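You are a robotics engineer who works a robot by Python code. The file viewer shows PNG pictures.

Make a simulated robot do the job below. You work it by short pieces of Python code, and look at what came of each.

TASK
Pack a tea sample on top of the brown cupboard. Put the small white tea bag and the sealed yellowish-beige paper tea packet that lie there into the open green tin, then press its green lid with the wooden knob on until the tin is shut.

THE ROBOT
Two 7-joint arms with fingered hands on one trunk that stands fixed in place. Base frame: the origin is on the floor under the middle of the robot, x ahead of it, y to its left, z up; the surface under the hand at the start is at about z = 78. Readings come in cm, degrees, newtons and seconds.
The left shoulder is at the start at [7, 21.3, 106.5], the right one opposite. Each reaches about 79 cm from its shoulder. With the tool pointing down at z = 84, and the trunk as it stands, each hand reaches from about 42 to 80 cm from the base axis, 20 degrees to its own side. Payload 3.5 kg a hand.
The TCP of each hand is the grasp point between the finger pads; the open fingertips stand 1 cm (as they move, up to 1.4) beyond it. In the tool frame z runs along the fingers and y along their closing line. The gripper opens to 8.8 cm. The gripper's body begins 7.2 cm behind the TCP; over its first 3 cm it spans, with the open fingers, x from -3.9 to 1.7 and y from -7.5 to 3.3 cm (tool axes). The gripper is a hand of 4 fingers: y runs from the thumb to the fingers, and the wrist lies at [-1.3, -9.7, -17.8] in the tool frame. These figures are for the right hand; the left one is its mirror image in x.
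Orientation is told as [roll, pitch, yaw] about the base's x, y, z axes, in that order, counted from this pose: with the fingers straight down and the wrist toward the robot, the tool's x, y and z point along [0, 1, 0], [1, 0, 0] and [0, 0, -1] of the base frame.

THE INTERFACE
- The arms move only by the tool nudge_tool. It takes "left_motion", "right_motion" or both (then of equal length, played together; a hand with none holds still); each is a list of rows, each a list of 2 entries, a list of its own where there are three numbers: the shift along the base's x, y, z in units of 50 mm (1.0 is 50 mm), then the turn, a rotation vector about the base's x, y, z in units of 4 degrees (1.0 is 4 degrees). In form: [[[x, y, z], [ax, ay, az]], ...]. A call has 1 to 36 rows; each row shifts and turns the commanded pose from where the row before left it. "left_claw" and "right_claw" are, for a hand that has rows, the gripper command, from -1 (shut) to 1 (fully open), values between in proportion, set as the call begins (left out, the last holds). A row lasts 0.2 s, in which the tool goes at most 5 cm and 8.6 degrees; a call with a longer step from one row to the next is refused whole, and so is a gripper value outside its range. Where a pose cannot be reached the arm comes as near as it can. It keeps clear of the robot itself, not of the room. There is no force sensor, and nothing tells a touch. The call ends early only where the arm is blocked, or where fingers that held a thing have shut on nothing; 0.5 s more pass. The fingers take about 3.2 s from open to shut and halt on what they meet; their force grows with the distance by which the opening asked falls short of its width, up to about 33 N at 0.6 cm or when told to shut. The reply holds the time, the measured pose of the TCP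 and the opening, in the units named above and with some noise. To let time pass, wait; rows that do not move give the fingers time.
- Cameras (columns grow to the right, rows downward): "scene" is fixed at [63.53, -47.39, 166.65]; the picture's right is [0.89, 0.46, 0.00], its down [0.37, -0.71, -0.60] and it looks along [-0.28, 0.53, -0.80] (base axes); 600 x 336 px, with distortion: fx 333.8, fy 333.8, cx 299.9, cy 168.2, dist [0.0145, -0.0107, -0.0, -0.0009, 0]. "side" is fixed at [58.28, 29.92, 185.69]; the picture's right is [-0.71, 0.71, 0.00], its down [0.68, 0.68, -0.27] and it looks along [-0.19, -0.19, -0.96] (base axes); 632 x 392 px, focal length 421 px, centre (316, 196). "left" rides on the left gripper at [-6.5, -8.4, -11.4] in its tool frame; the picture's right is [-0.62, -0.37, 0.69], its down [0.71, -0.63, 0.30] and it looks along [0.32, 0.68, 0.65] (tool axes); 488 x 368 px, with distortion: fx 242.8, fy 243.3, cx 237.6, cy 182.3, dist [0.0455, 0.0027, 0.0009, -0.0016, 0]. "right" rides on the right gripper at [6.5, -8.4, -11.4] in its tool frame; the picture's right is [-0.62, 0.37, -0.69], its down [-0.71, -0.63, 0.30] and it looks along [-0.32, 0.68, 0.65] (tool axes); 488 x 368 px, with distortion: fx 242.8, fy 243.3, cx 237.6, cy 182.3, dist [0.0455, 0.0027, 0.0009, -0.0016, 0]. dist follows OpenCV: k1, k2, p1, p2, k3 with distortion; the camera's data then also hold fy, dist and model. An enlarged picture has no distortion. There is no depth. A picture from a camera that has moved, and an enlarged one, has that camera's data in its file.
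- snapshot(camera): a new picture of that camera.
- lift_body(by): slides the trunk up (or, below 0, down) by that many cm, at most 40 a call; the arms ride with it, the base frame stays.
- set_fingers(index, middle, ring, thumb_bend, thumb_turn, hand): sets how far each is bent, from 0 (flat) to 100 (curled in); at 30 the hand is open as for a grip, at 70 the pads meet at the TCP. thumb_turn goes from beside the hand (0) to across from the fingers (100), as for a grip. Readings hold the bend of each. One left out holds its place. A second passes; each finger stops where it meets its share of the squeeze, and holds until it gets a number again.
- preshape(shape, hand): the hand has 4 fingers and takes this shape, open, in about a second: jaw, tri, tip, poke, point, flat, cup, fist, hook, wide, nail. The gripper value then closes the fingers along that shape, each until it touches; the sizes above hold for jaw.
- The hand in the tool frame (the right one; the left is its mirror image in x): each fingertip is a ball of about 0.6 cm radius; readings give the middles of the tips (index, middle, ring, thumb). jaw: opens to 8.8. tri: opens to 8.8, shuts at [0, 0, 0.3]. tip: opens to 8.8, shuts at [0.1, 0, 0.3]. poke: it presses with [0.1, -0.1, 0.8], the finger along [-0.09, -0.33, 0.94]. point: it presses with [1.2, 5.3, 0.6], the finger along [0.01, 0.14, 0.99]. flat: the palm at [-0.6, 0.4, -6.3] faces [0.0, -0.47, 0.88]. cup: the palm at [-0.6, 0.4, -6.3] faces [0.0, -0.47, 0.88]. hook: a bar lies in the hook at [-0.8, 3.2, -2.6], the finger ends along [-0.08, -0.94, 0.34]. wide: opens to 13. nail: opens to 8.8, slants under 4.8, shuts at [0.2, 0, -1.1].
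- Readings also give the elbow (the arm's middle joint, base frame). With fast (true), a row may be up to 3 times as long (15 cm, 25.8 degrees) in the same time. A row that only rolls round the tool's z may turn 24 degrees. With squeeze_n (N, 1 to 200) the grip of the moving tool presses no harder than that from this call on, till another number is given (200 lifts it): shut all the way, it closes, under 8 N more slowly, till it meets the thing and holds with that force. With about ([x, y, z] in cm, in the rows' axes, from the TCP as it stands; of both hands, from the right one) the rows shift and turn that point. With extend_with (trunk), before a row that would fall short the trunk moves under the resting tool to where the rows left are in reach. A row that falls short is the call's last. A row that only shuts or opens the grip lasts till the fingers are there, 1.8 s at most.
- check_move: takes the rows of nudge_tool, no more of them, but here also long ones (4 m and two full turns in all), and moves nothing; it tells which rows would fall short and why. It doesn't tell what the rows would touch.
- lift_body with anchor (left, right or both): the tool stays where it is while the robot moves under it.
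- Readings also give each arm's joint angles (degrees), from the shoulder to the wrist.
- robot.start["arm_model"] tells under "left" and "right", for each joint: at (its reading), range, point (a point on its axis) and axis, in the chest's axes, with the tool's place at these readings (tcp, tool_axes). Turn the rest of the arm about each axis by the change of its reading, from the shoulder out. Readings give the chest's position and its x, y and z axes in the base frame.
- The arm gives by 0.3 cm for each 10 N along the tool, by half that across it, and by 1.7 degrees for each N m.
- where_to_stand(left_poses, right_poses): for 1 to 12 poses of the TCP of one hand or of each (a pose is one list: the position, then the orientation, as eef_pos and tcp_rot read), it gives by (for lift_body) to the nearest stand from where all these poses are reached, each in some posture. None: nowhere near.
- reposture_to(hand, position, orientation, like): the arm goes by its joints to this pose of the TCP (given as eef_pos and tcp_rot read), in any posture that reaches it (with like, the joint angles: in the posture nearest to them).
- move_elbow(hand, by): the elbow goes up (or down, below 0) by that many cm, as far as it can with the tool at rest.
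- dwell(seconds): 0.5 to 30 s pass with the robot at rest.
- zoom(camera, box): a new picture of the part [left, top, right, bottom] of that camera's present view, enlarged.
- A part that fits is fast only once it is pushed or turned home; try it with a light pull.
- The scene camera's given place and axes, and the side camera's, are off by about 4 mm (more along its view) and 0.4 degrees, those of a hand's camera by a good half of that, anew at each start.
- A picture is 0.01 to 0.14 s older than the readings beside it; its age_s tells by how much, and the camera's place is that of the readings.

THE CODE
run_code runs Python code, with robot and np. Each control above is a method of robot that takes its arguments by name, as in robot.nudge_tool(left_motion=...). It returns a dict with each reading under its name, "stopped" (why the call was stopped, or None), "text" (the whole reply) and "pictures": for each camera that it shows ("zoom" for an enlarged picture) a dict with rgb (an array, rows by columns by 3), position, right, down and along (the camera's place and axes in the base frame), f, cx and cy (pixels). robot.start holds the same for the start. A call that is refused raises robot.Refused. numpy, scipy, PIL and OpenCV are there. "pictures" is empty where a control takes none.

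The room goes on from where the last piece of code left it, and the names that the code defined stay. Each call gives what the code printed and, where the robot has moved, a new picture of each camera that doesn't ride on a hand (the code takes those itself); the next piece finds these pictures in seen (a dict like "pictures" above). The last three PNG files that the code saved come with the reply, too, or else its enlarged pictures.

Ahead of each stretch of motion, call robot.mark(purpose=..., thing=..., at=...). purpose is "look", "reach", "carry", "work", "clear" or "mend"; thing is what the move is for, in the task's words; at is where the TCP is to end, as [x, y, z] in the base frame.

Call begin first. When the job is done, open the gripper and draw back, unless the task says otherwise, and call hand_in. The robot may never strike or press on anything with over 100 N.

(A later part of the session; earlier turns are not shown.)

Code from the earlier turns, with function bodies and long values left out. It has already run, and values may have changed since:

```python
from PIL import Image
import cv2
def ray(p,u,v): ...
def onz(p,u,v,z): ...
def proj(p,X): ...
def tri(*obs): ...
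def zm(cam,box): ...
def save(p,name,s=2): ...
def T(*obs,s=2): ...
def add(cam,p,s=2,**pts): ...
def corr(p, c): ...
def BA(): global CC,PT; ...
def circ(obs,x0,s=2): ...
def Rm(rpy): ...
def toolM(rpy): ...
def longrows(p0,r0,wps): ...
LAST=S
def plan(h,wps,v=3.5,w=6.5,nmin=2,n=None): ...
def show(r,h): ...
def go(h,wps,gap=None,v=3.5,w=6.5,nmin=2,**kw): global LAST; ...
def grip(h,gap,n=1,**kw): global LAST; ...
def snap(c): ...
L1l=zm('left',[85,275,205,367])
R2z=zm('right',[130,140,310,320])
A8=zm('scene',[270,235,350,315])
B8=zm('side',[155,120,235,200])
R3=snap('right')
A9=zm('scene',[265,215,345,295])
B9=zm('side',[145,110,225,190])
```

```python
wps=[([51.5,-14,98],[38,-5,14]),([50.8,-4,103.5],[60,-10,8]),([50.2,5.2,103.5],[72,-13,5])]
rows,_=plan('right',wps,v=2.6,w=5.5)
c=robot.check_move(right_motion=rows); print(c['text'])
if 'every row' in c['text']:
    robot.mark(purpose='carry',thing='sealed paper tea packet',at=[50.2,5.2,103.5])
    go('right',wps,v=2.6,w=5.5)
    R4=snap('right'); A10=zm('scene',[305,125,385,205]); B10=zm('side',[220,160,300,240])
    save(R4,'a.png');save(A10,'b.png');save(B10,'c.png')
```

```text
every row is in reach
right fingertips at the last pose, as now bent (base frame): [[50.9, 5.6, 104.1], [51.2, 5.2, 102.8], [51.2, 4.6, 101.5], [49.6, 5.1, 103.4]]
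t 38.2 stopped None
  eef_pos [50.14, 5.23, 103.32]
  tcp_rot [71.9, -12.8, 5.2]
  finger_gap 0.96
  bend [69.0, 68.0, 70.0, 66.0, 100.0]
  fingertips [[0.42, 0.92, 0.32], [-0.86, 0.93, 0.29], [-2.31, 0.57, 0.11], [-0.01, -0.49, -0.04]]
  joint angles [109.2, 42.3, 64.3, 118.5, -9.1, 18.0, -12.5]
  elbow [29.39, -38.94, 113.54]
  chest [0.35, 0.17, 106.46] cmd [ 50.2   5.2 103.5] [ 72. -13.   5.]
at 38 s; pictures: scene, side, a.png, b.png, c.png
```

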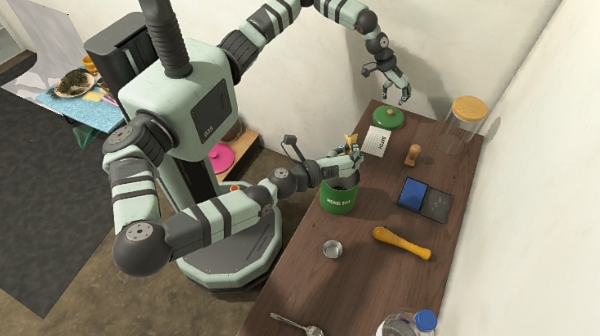

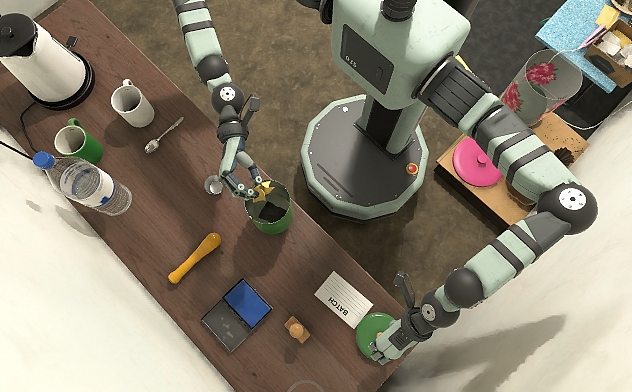

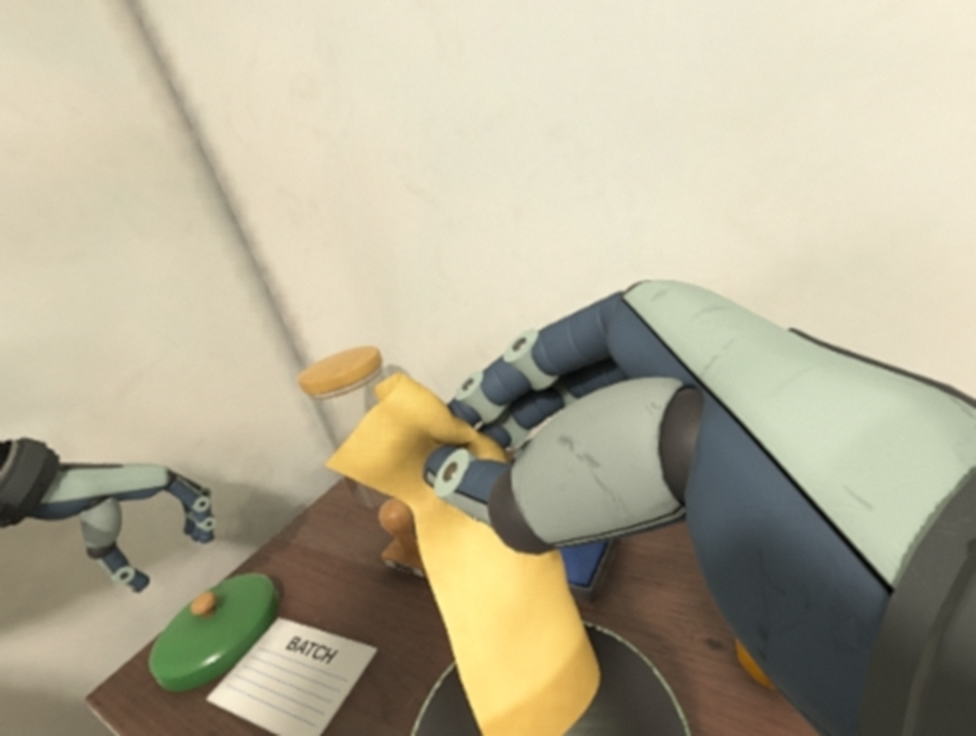

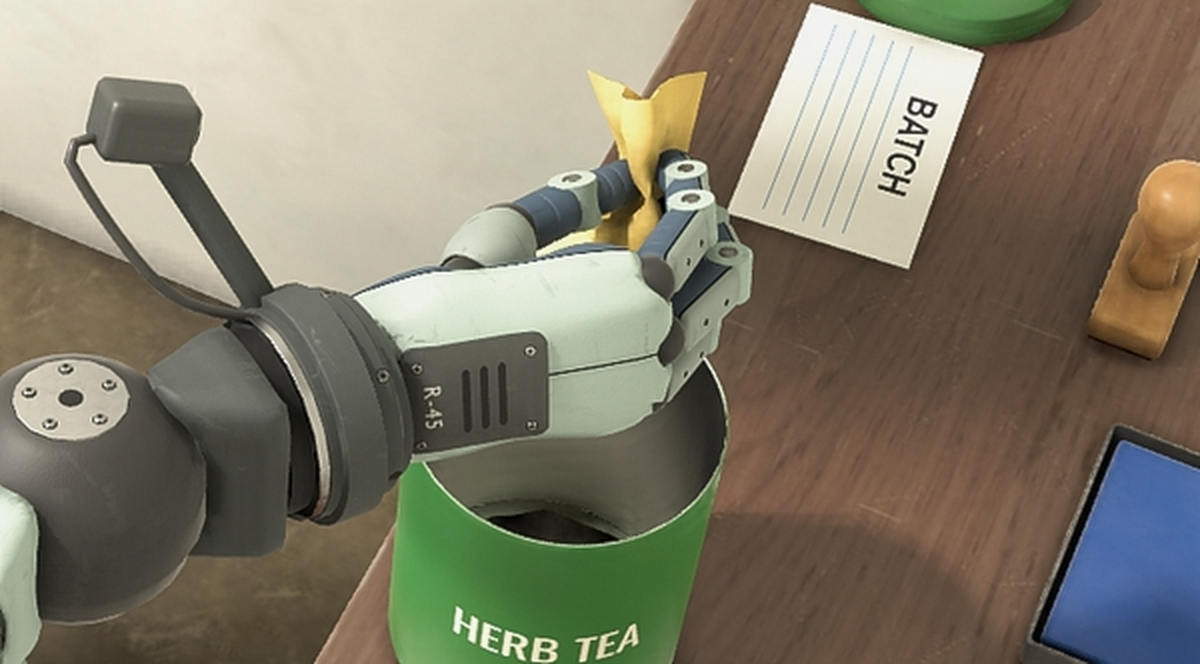

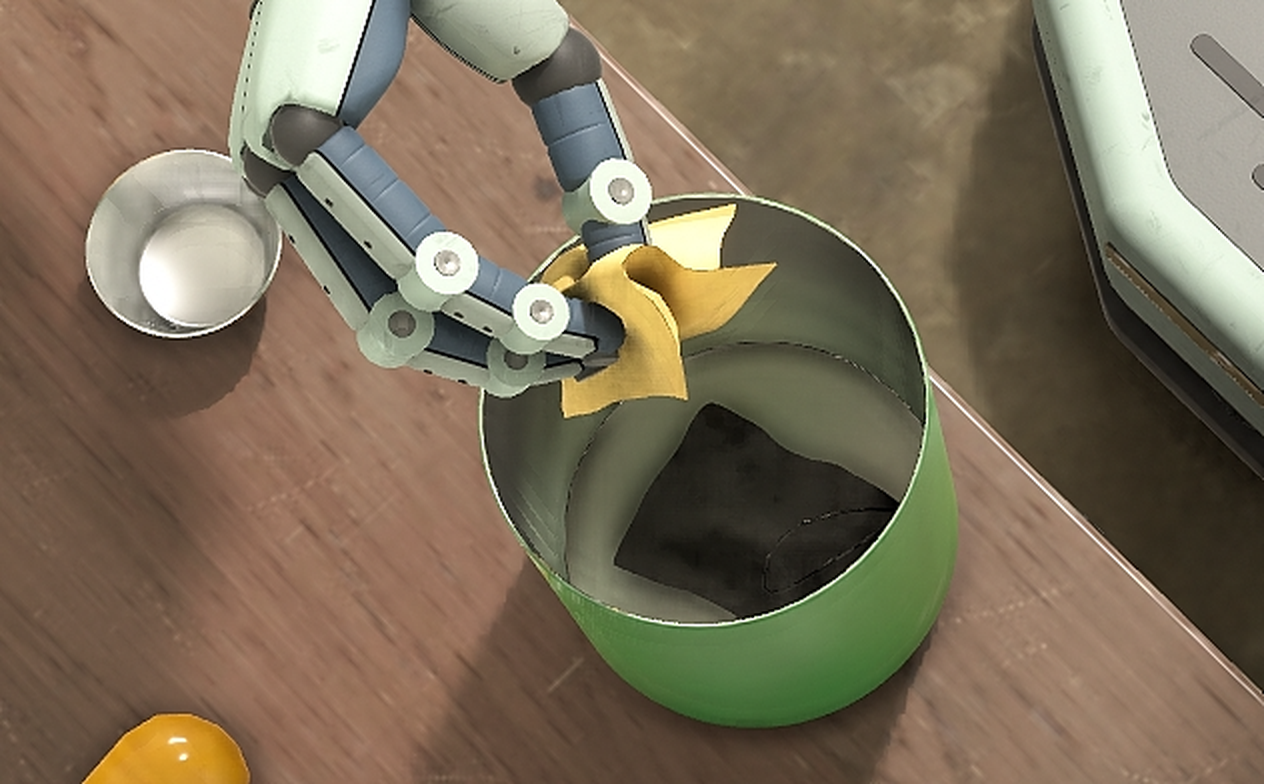

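```python
Bc=corr(B10,CC['side'])
for z in (94.5,95.5,96.5):
    a=onz(Bc,736/2,205/2,z); b=onz(Bc,565/2,417/2,z); m=onz(Bc,545/2,280/2,z)
    print(z,a,b,m,np.linalg.norm(a-b),np.linalg.norm(a-LAST['right_eef_pos']),np.linalg.norm(b-LAST['right_eef_pos']))
Ac=corr(A10,CC['scene']);Rc=corr(R4,CC['right'])
print(T((Ac,587,71),(Bc,776,264),(Rc,328,465)),T((Ac,707,72),(Bc,687,400)))
```

```text
94.5 [45.45  2.62 94.5 ] [51.68  3.54 94.5 ] [49.79  0.83 94.5 ] 6.294597287282428 10.32478373410909 9.110938347053725
95.5 [45.59  2.92 95.5 ] [51.75  3.83 95.5 ] [49.88  1.15 95.5 ] 6.225518545097741 9.337203416132834 8.105686624259134
96.5 [45.73  3.22 96.5 ] [51.82  4.12 96.5 ] [49.98  1.47 96.5 ] 6.156439802913075 8.36571755342546 7.11151681734683
(array([ 47.23,   7.22, 104.98]), [0.06, 0.04, 0.09]) (array([ 50.51,   8.24, 105.65]), [0.02, 0.02])
at 38 s; pictures: none, as the robot has not moved
```

```python
wps=[([50.5,6.7,101],None),([50.4,6.2,98],None),([50.1,4.8,94.5],None)]
rows,_=plan('right',wps,v=1.6)
c=robot.check_move(right_motion=rows); print(c['text'])
if 'every row' in c['text']:
    robot.mark(purpose='carry',thing='sealed paper tea packet',at=[50.1,4.8,94.5])
    go('right',wps,v=1.6)
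    R4=snap('right'); A10=zm('scene',[305,135,385,215]); B10=zm('side',[220,160,300,240])
    save(R4,'a.png');save(A10,'b.png');save(B10,'c.png')
```

```text
every row is in reach
right fingertips at the last pose, as now bent (base frame): [[50.8, 5.2, 95.1], [51.1, 4.8, 93.8], [51.2, 4.2, 92.5], [49.5, 4.7, 94.4]]
t 40.6 stopped None
  eef_pos [50.0, 4.66, 94.5]
  tcp_rot [71.9, -12.8, 5.2]
  finger_gap 0.96
  bend [69.0, 68.0, 70.0, 66.0, 100.0]
  fingertips [[0.42, 0.92, 0.32], [-0.86, 0.93, 0.29], [-2.31, 0.57, 0.11], [-0.01, -0.49, -0.04]]
  joint angles [96.6, 40.6, 58.0, 115.4, -23.0, 17.4, -26.7]
  elbow [31.0, -38.68, 107.58]
  chest [0.35, 0.15, 106.46] cmd [50.1  4.8 94.5] [ 72. -13.   5.]
at 41 s; pictures: scene, side, a.png, b.png, c.png
```

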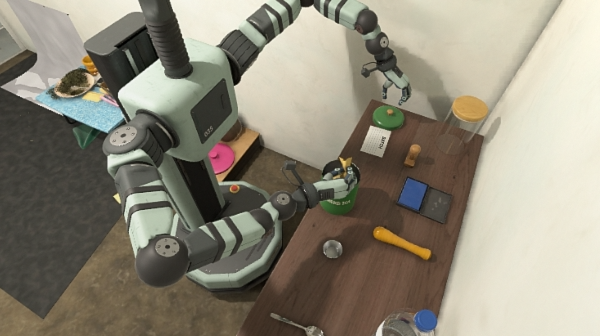

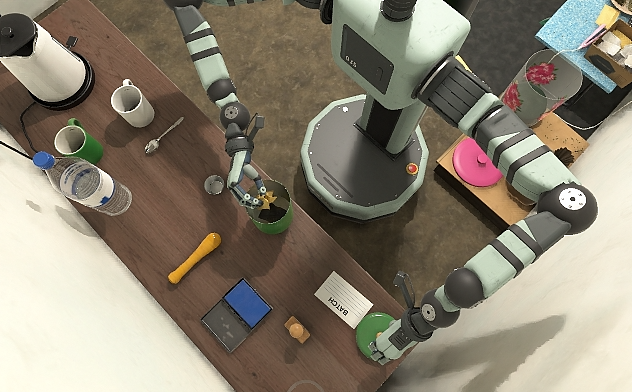

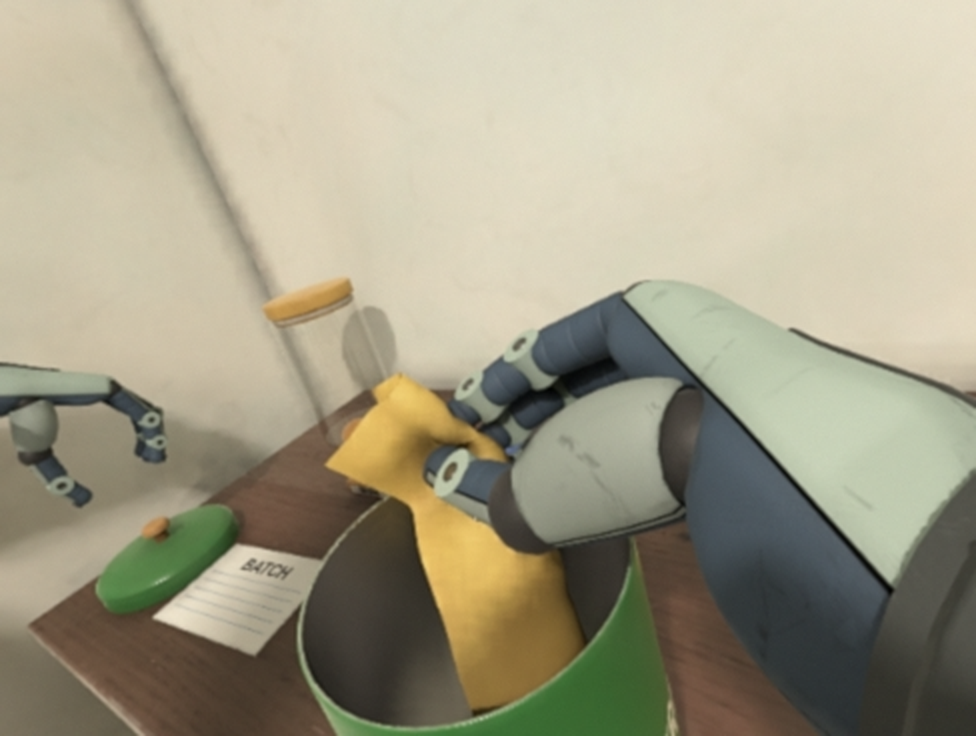

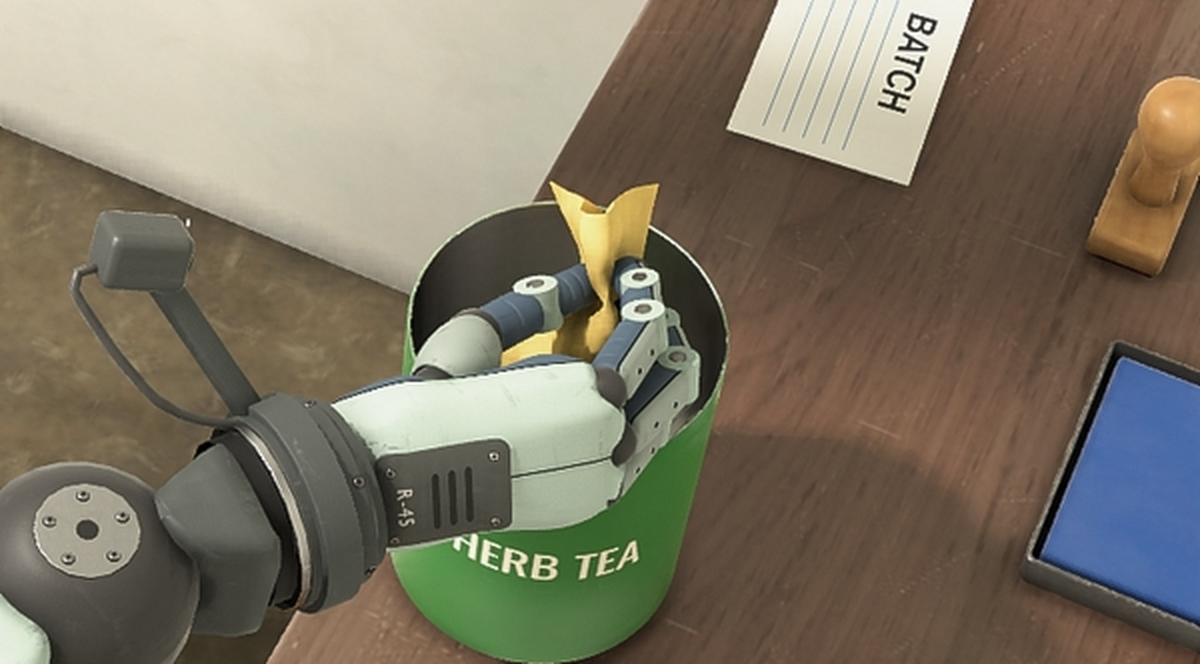

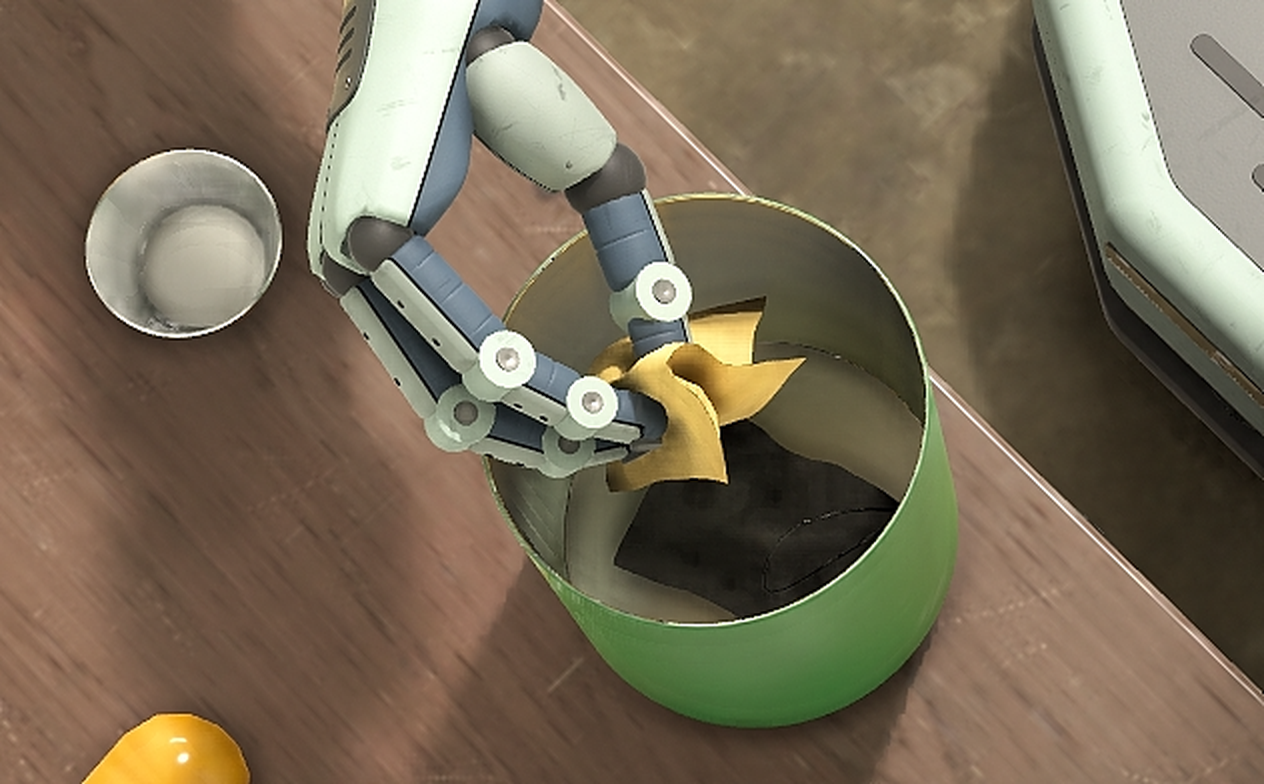

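```python
robot.mark(purpose='clear',thing='sealed paper tea packet',at=[50.1,4.8,94.5])
grip('right',7.8)
R5=snap('right'); A11=zm('scene',[305,135,385,215]); B11=zm('side',[220,160,300,240])
save(R5,'a.png');save(A11,'b.png');save(B11,'c.png')
```

```text
t 41.5 stopped None
  eef_pos [50.0, 4.67, 94.53]
  tcp_rot [71.7, -12.9, 5.2]
  finger_gap 7.88
  bend [34.0, 35.0, 35.0, 33.0, 98.0]
  fingertips [[0.49, 4.51, 0.5], [-0.92, 4.53, 0.33], [-2.28, 4.48, 0.02], [-0.01, -4.44, 0.29]]
  joint angles [96.6, 40.6, 58.1, 115.5, -23.0, 17.4, -26.7]
  elbow [31.0, -38.68, 107.58]
  chest [0.35, 0.16, 106.46] cmd [50.1  4.8 94.5] [ 72. -13.   5.]
at 42 s; pictures: scene, side, a.png, b.png, c.png
```

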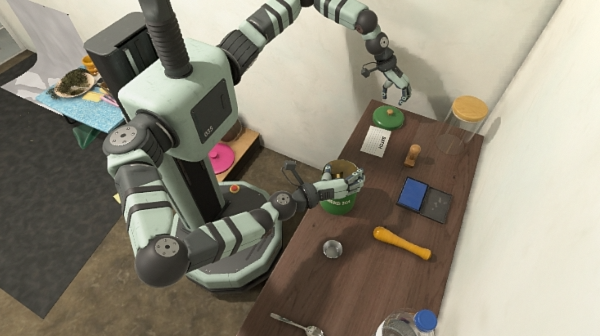

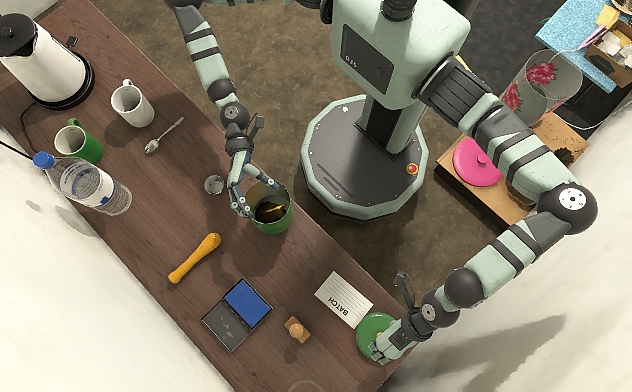

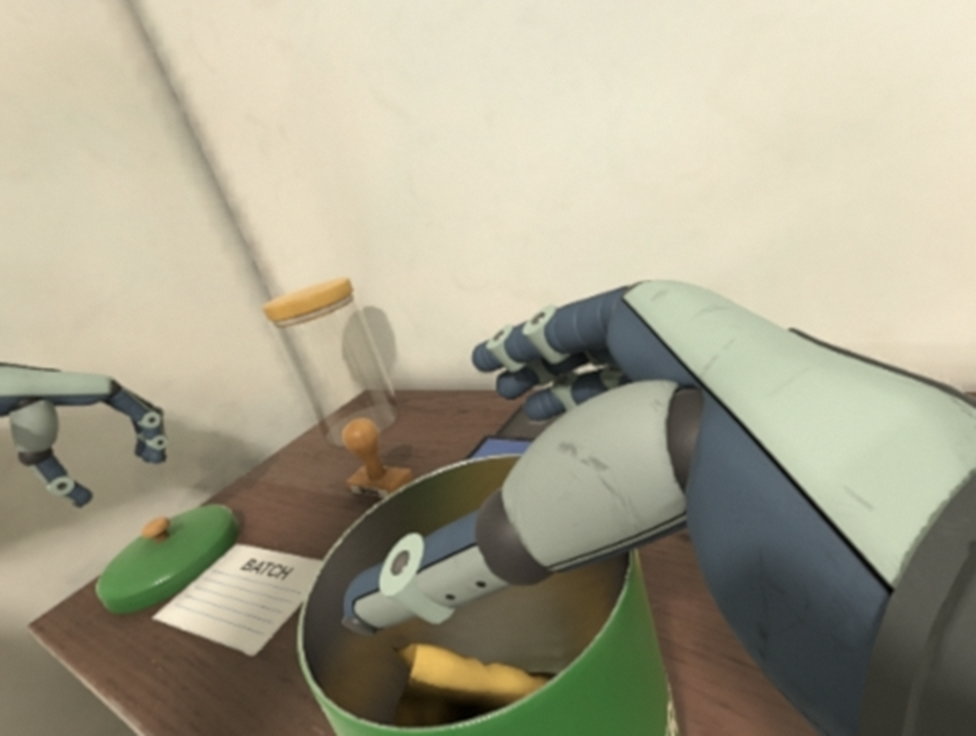

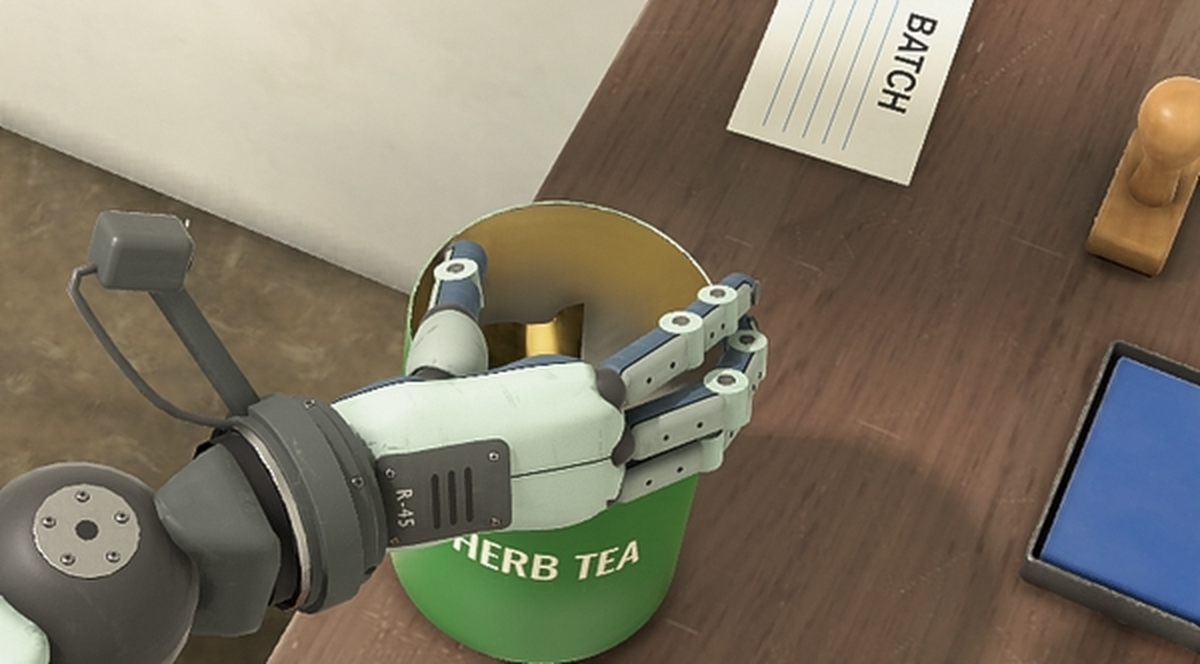

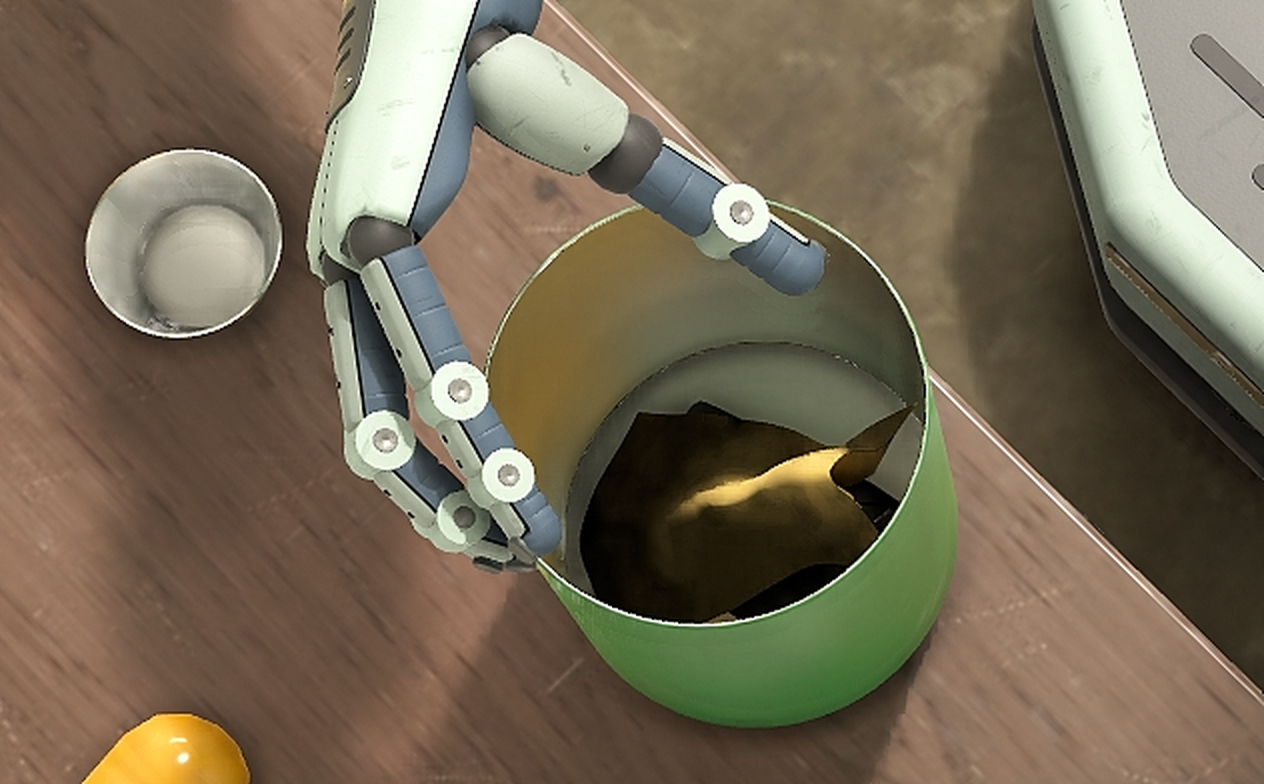

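```python
wps=[([50,3,96.8],None),([47.5,-15,97],[72,-13,5])]
rows,_=plan('right',wps,v=3)
c=robot.check_move(right_motion=rows); print(c['text'])
if 'every row' in c['text']:
    robot.mark(purpose='clear',thing='sealed paper tea packet',at=[47.5,-15,97])
    go('right',wps,v=3,gap=8.8)
    R6=snap('right'); L7=zm('left',[245,175,405,335]); A12=zm('scene',[360,85,416,141])
    save(R6,'a.png');save(L7,'b.png');save(A12,'c.png')
    show(LAST,'left')
```

```text
every row is in reach
right fingertips at the last pose, as now bent (base frame): [[51.7, -14.2, 98.4], [52.0, -14.7, 97.2], [52.3, -15.4, 96.0], [42.9, -15.2, 95.9]]
t 44.0 stopped None
  eef_pos [47.39, -15.14, 97.11]
  tcp_rot [71.9, -12.9, 5.2]
  finger_gap 8.18
  bend [31.0, 30.0, 30.0, 34.0, 97.0]
  fingertips [[0.44, 4.77, 0.33], [-0.89, 4.91, 0.3], [-2.29, 5.09, -0.04], [-0.04, -5.02, 0.06]]
  joint angles [110.5, 78.1, 50.4, 120.1, -11.1, -14.7, -29.2]
  elbow [15.36, -49.94, 107.76]
  chest [0.25, -0.0, 106.37] cmd [ 47.5 -15.   97. ] [ 72. -13.   5.]
t 44.0 stopped None
  eef_pos [51.79, 44.45, 88.05]
  tcp_rot [-0.1, 0.1, -0.1]
  finger_gap 4.18
  bend [51.0, 51.0, 51.0, 51.0, 100.0]
  fingertips [[-0.52, 2.77, 0.23], [0.87, 2.7, 0.27], [2.23, 2.75, 0.06], [0.08, -2.75, 0.31]]
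  joint angles [146.2, 69.9, 27.6, 96.3, 45.3, -2.1, -66.4]
  elbow [15.25, 48.69, 114.57]
  chest [0.25, -0.0, 106.37] cmd [51.8 44.5 88. ] [0. 0. 0.]
at 45 s; pictures: scene, side, a.png, b.png, c.png
```

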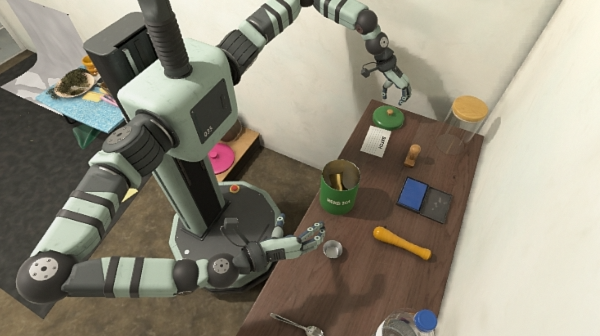

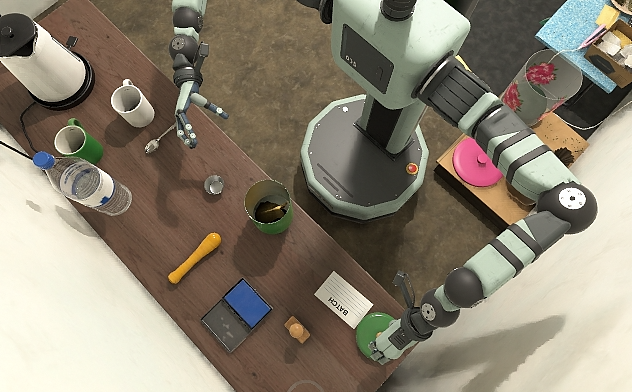

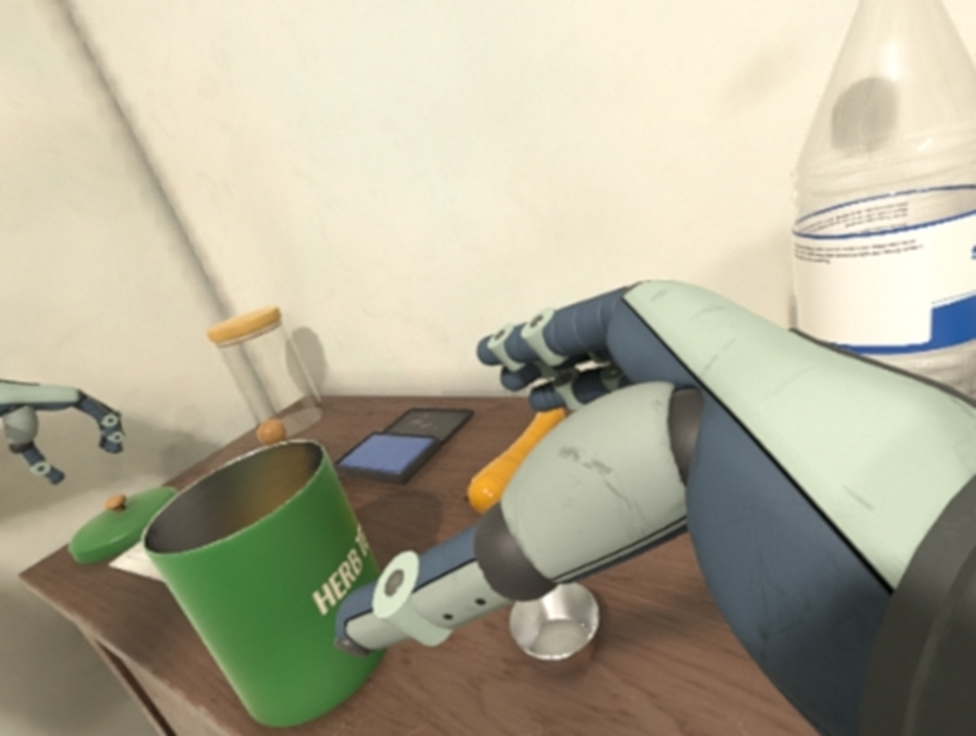

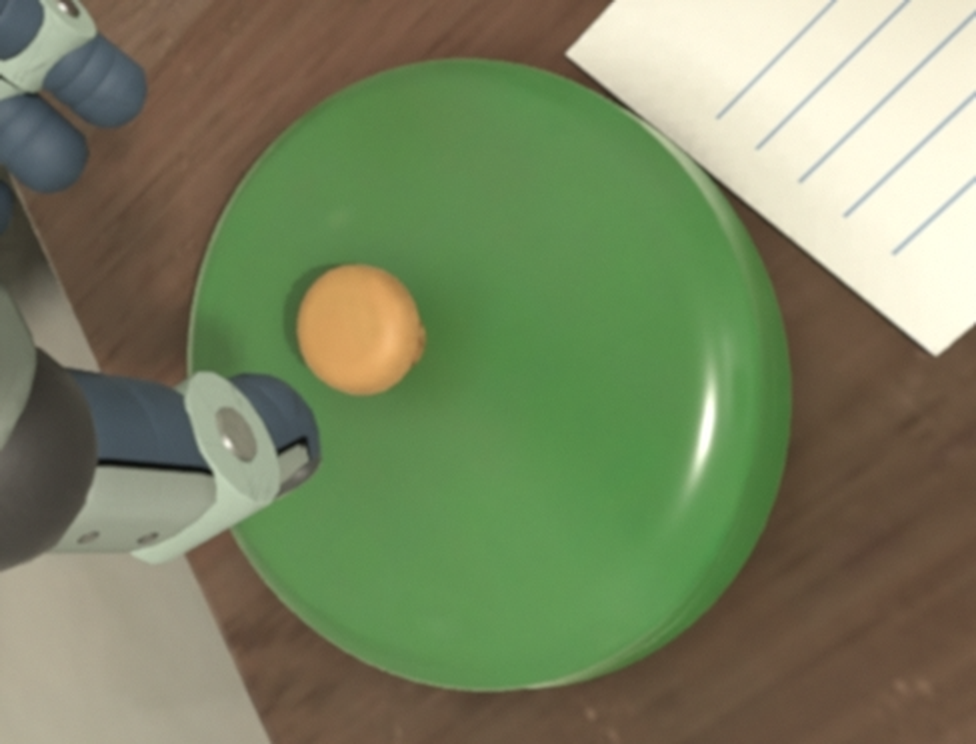

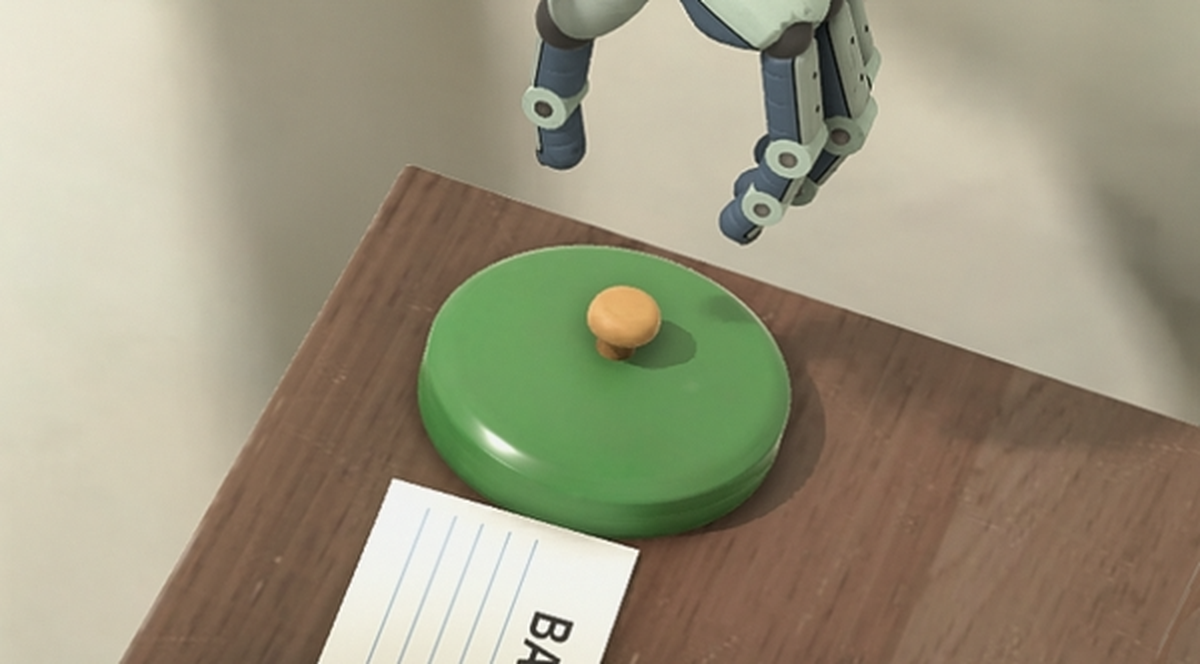

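```python
add('left',L7,c1=(566,54),c2=(937,356),knob=(359,330),l1=(717,119),l5=(893,254))
BA()
K=PT['knob']
def prof(p,u,v,c=K,s=2):
    o,d=ray(p,u/s,v/s); t=((c[:2]-o[:2])@d[:2])/(d[:2]@d[:2]); X=o+t*d
    return round(float(np.linalg.norm(X[:2]-c[:2])),2),round(float(X[2]),2)
q=corr(L1l,CC['left'])
for u,v in [(228,515),(170,714),(265,557),(255,652),(305,549),(298,651),(195,522),(143,692)]: print((u,v),prof(q,u,v))
def rings(p,cam,rs,name,s=2):
    im=cv2.resize(np.asarray(p['rgb']).astype(np.uint8),None,fx=s,fy=s,interpolation=cv2.INTER_CUBIC); q=corr(p,CC[cam])
    a=np.linspace(0,2*np.pi,120)
    for c,r,col in rs:
        for u,v in proj(q,np.array(c)+r*np.c_[np.cos(a),np.sin(a),0*a])*s:
            if abs(u)<5000 and abs(v)<5000: cv2.circle(im,(int(round(u)),int(round(v))),1,col,-1)
    Image.fromarray(im).save(name)
def lidrings(c,z0): return [([c[0],c[1],z0],5.52,(255,0,0)),([c[0],c[1],z0+1.5],5.52,(255,255,0)),([c[0],c[1],z0+3.85],1.08,(0,0,255))]
rings(L1l,'left',lidrings(K,78.2),'a.png');rings(L7,'left',lidrings(K,78.2),'b.png');rings(A12,'scene',lidrings(K,78.2),'c.png')
```

```text
cost 15.995754313036782
scene [ 0.04  0.02  0.57 -0.2   0.07  0.33]
side [-0.01  0.06 -0.01 -0.25 -0.01 -0.03]
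left [-0.12  0.01 -0.08  0.06  0.01  0.04]
right [-0.07  0.1  -0.1   0.14 -0.06  0.1 ]
b1 [51.42 19.59 78.53] [0.12 0.1  0.14]
b2 [46.38 19.57 78.6 ] [0.13 0.1  0.18]
c1 [54.84 39.53 78.42] [0.13 0.11 0.14]
c2 [47.28 38.89 78.41] [0.13 0.11 0.15]
c3 [55.91 26.87 78.41] [0.13 0.1  0.14]
corner [42.77 52.79 78.1 ] [0.15 0.14 0.21]
knob [51.81 44.84 82.05] [0.13 0.11 0.15]
l1 [52.02 38.53 78.41] [0.13 0.11 0.14]
l5 [48.69 38.25 78.4 ] [0.13 0.11 0.14]
loop [50.22 23.43 78.83] [0.13 0.1  0.15]
m1 [52.96 27.4  78.41] [0.13 0.11 0.14]
m5 [49.62 27.13 78.4 ] [0.13 0.11 0.15]
p1 [ 48.01 -17.99  78.59] [0.12 0.1  0.17]
p2 [ 54.42 -15.46  78.59] [0.12 0.1  0.16]
p3 [ 58.58 -25.95  78.59] [0.13 0.11 0.17]
p4 [ 52.19 -28.47  78.59] [0.13 0.11 0.17]
s1 [48.88 17.39 78.21] [0.13 0.11 0.16]
s2 [53.73 21.45 78.21] [0.13 0.1  0.16]
st [46.35 25.69 78.69] [0.13 0.12 0.17]
(228, 515) (1.05, 81.86)
(170, 714) (1.03, 82.27)
(265, 557) (0.53, 81.3)
(255, 652) (0.51, 81.29)
(305, 549) (0.57, 80.78)
(298, 651) (0.56, 80.72)
(195, 522) (1.01, 82.27)
(143, 692) (0.75, 82.63)
at 45 s; pictures: a.png, b.png, c.png
```

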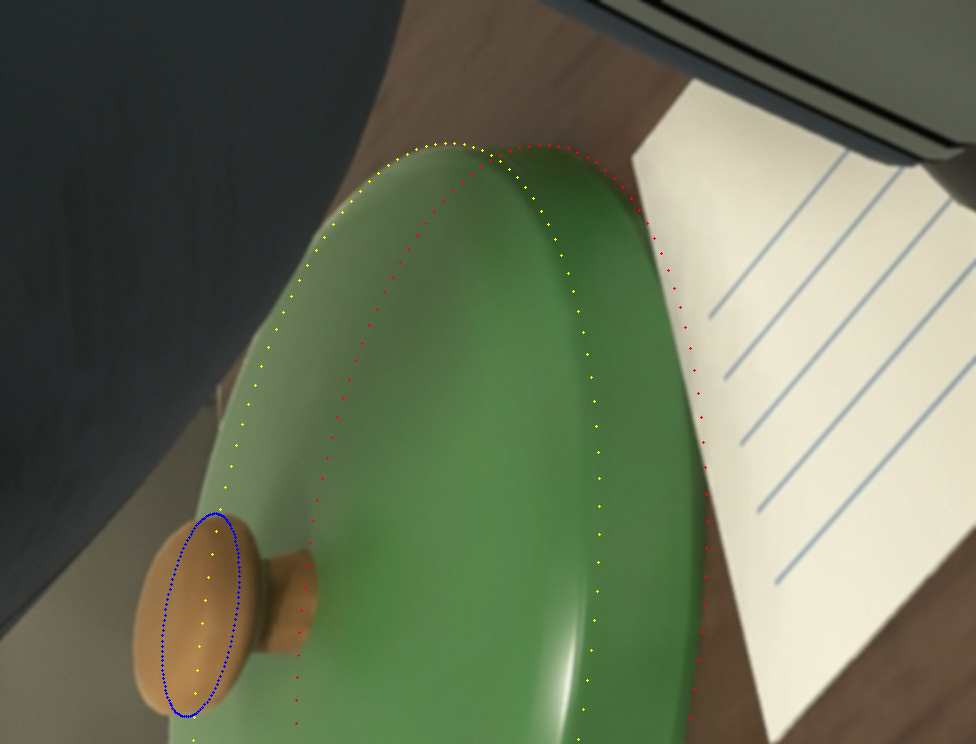

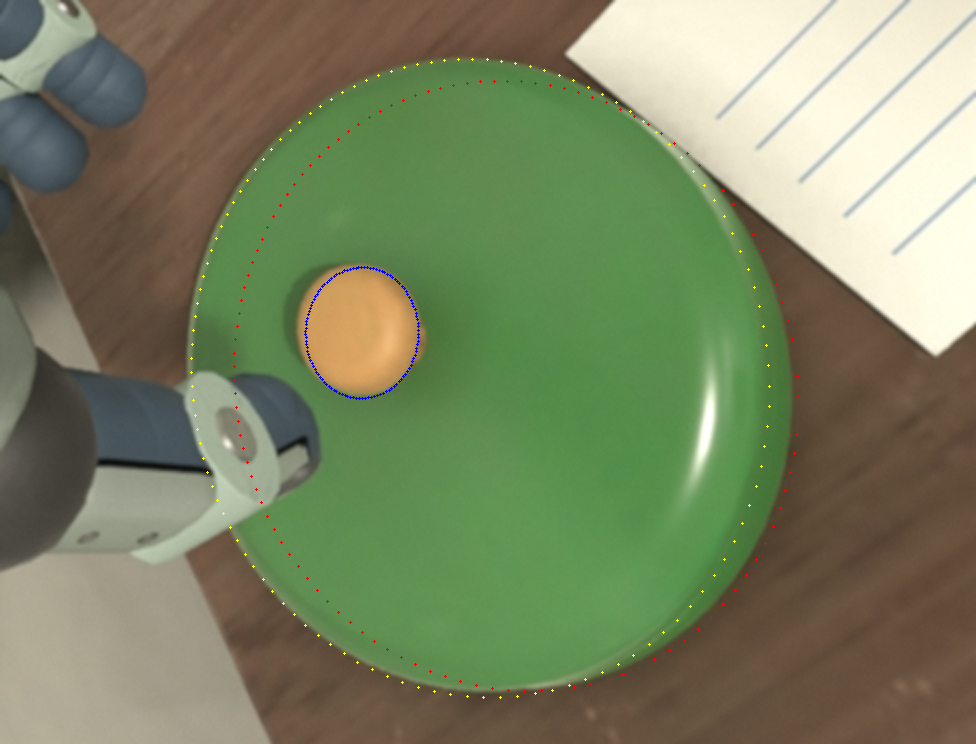

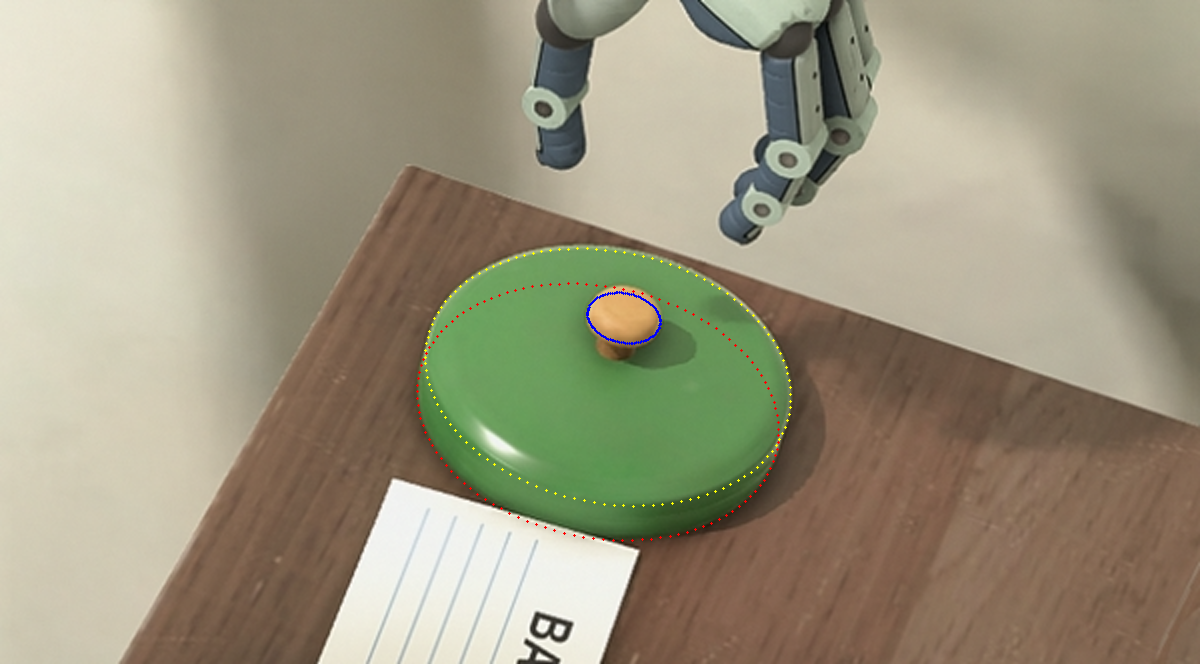

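```python
robot.mark(purpose='reach',thing='green lid with the wooden knob',at=[51.85,44.7,81.75])
go('left',[([51.88,44.75,81.65],None)],v=2)
grip('left',0,squeeze_n=14)
L8=zm('left',[175,125,385,335]); A13=zm('scene',[360,85,416,141]); R7=zm('right',[10,215,100,295])
rings(L8,'left',lidrings(K,78.2),'a.png');rings(A13,'scene',lidrings(K,78.2),'b.png');save(R7,'c.png')
```

```text
t 47.2 stopped None
  eef_pos [51.91, 44.8, 81.85]
  tcp_rot [-0.1, 0.1, -0.1]
  finger_gap 4.18
  bend [51.0, 51.0, 51.0, 51.0, 100.0]
  fingertips [[-0.52, 2.77, 0.23], [0.87, 2.7, 0.27], [2.23, 2.75, 0.06], [0.08, -2.75, 0.31]]
  joint angles [136.3, 70.3, 25.5, 95.3, 34.2, 1.3, -67.6]
  elbow [16.65, 48.53, 112.36]
  chest [0.26, 0.01, 106.37] cmd [51.88 44.75 81.65] [0. 0. 0.]
t 49.3 stopped None
  eef_pos [51.91, 44.8, 81.82]
  tcp_rot [-0.1, 0.1, -0.1]
  finger_gap 1.14
  bend [66.0, 65.0, 70.0, 64.0, 100.0]
  fingertips [[-0.6, 0.99, 0.29], [0.96, 1.14, 0.25], [2.31, 0.6, 0.06], [0.03, -1.3, 0.22]]
  joint angles [136.3, 70.3, 25.5, 95.3, 34.2, 1.3, -67.6]
  elbow [16.65, 48.53, 112.36]
  chest [0.27, 0.02, 106.37] cmd [51.88 44.75 81.65] [0. 0. 0.]
at 50 s; pictures: scene, side, a.png, b.png, c.png
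```

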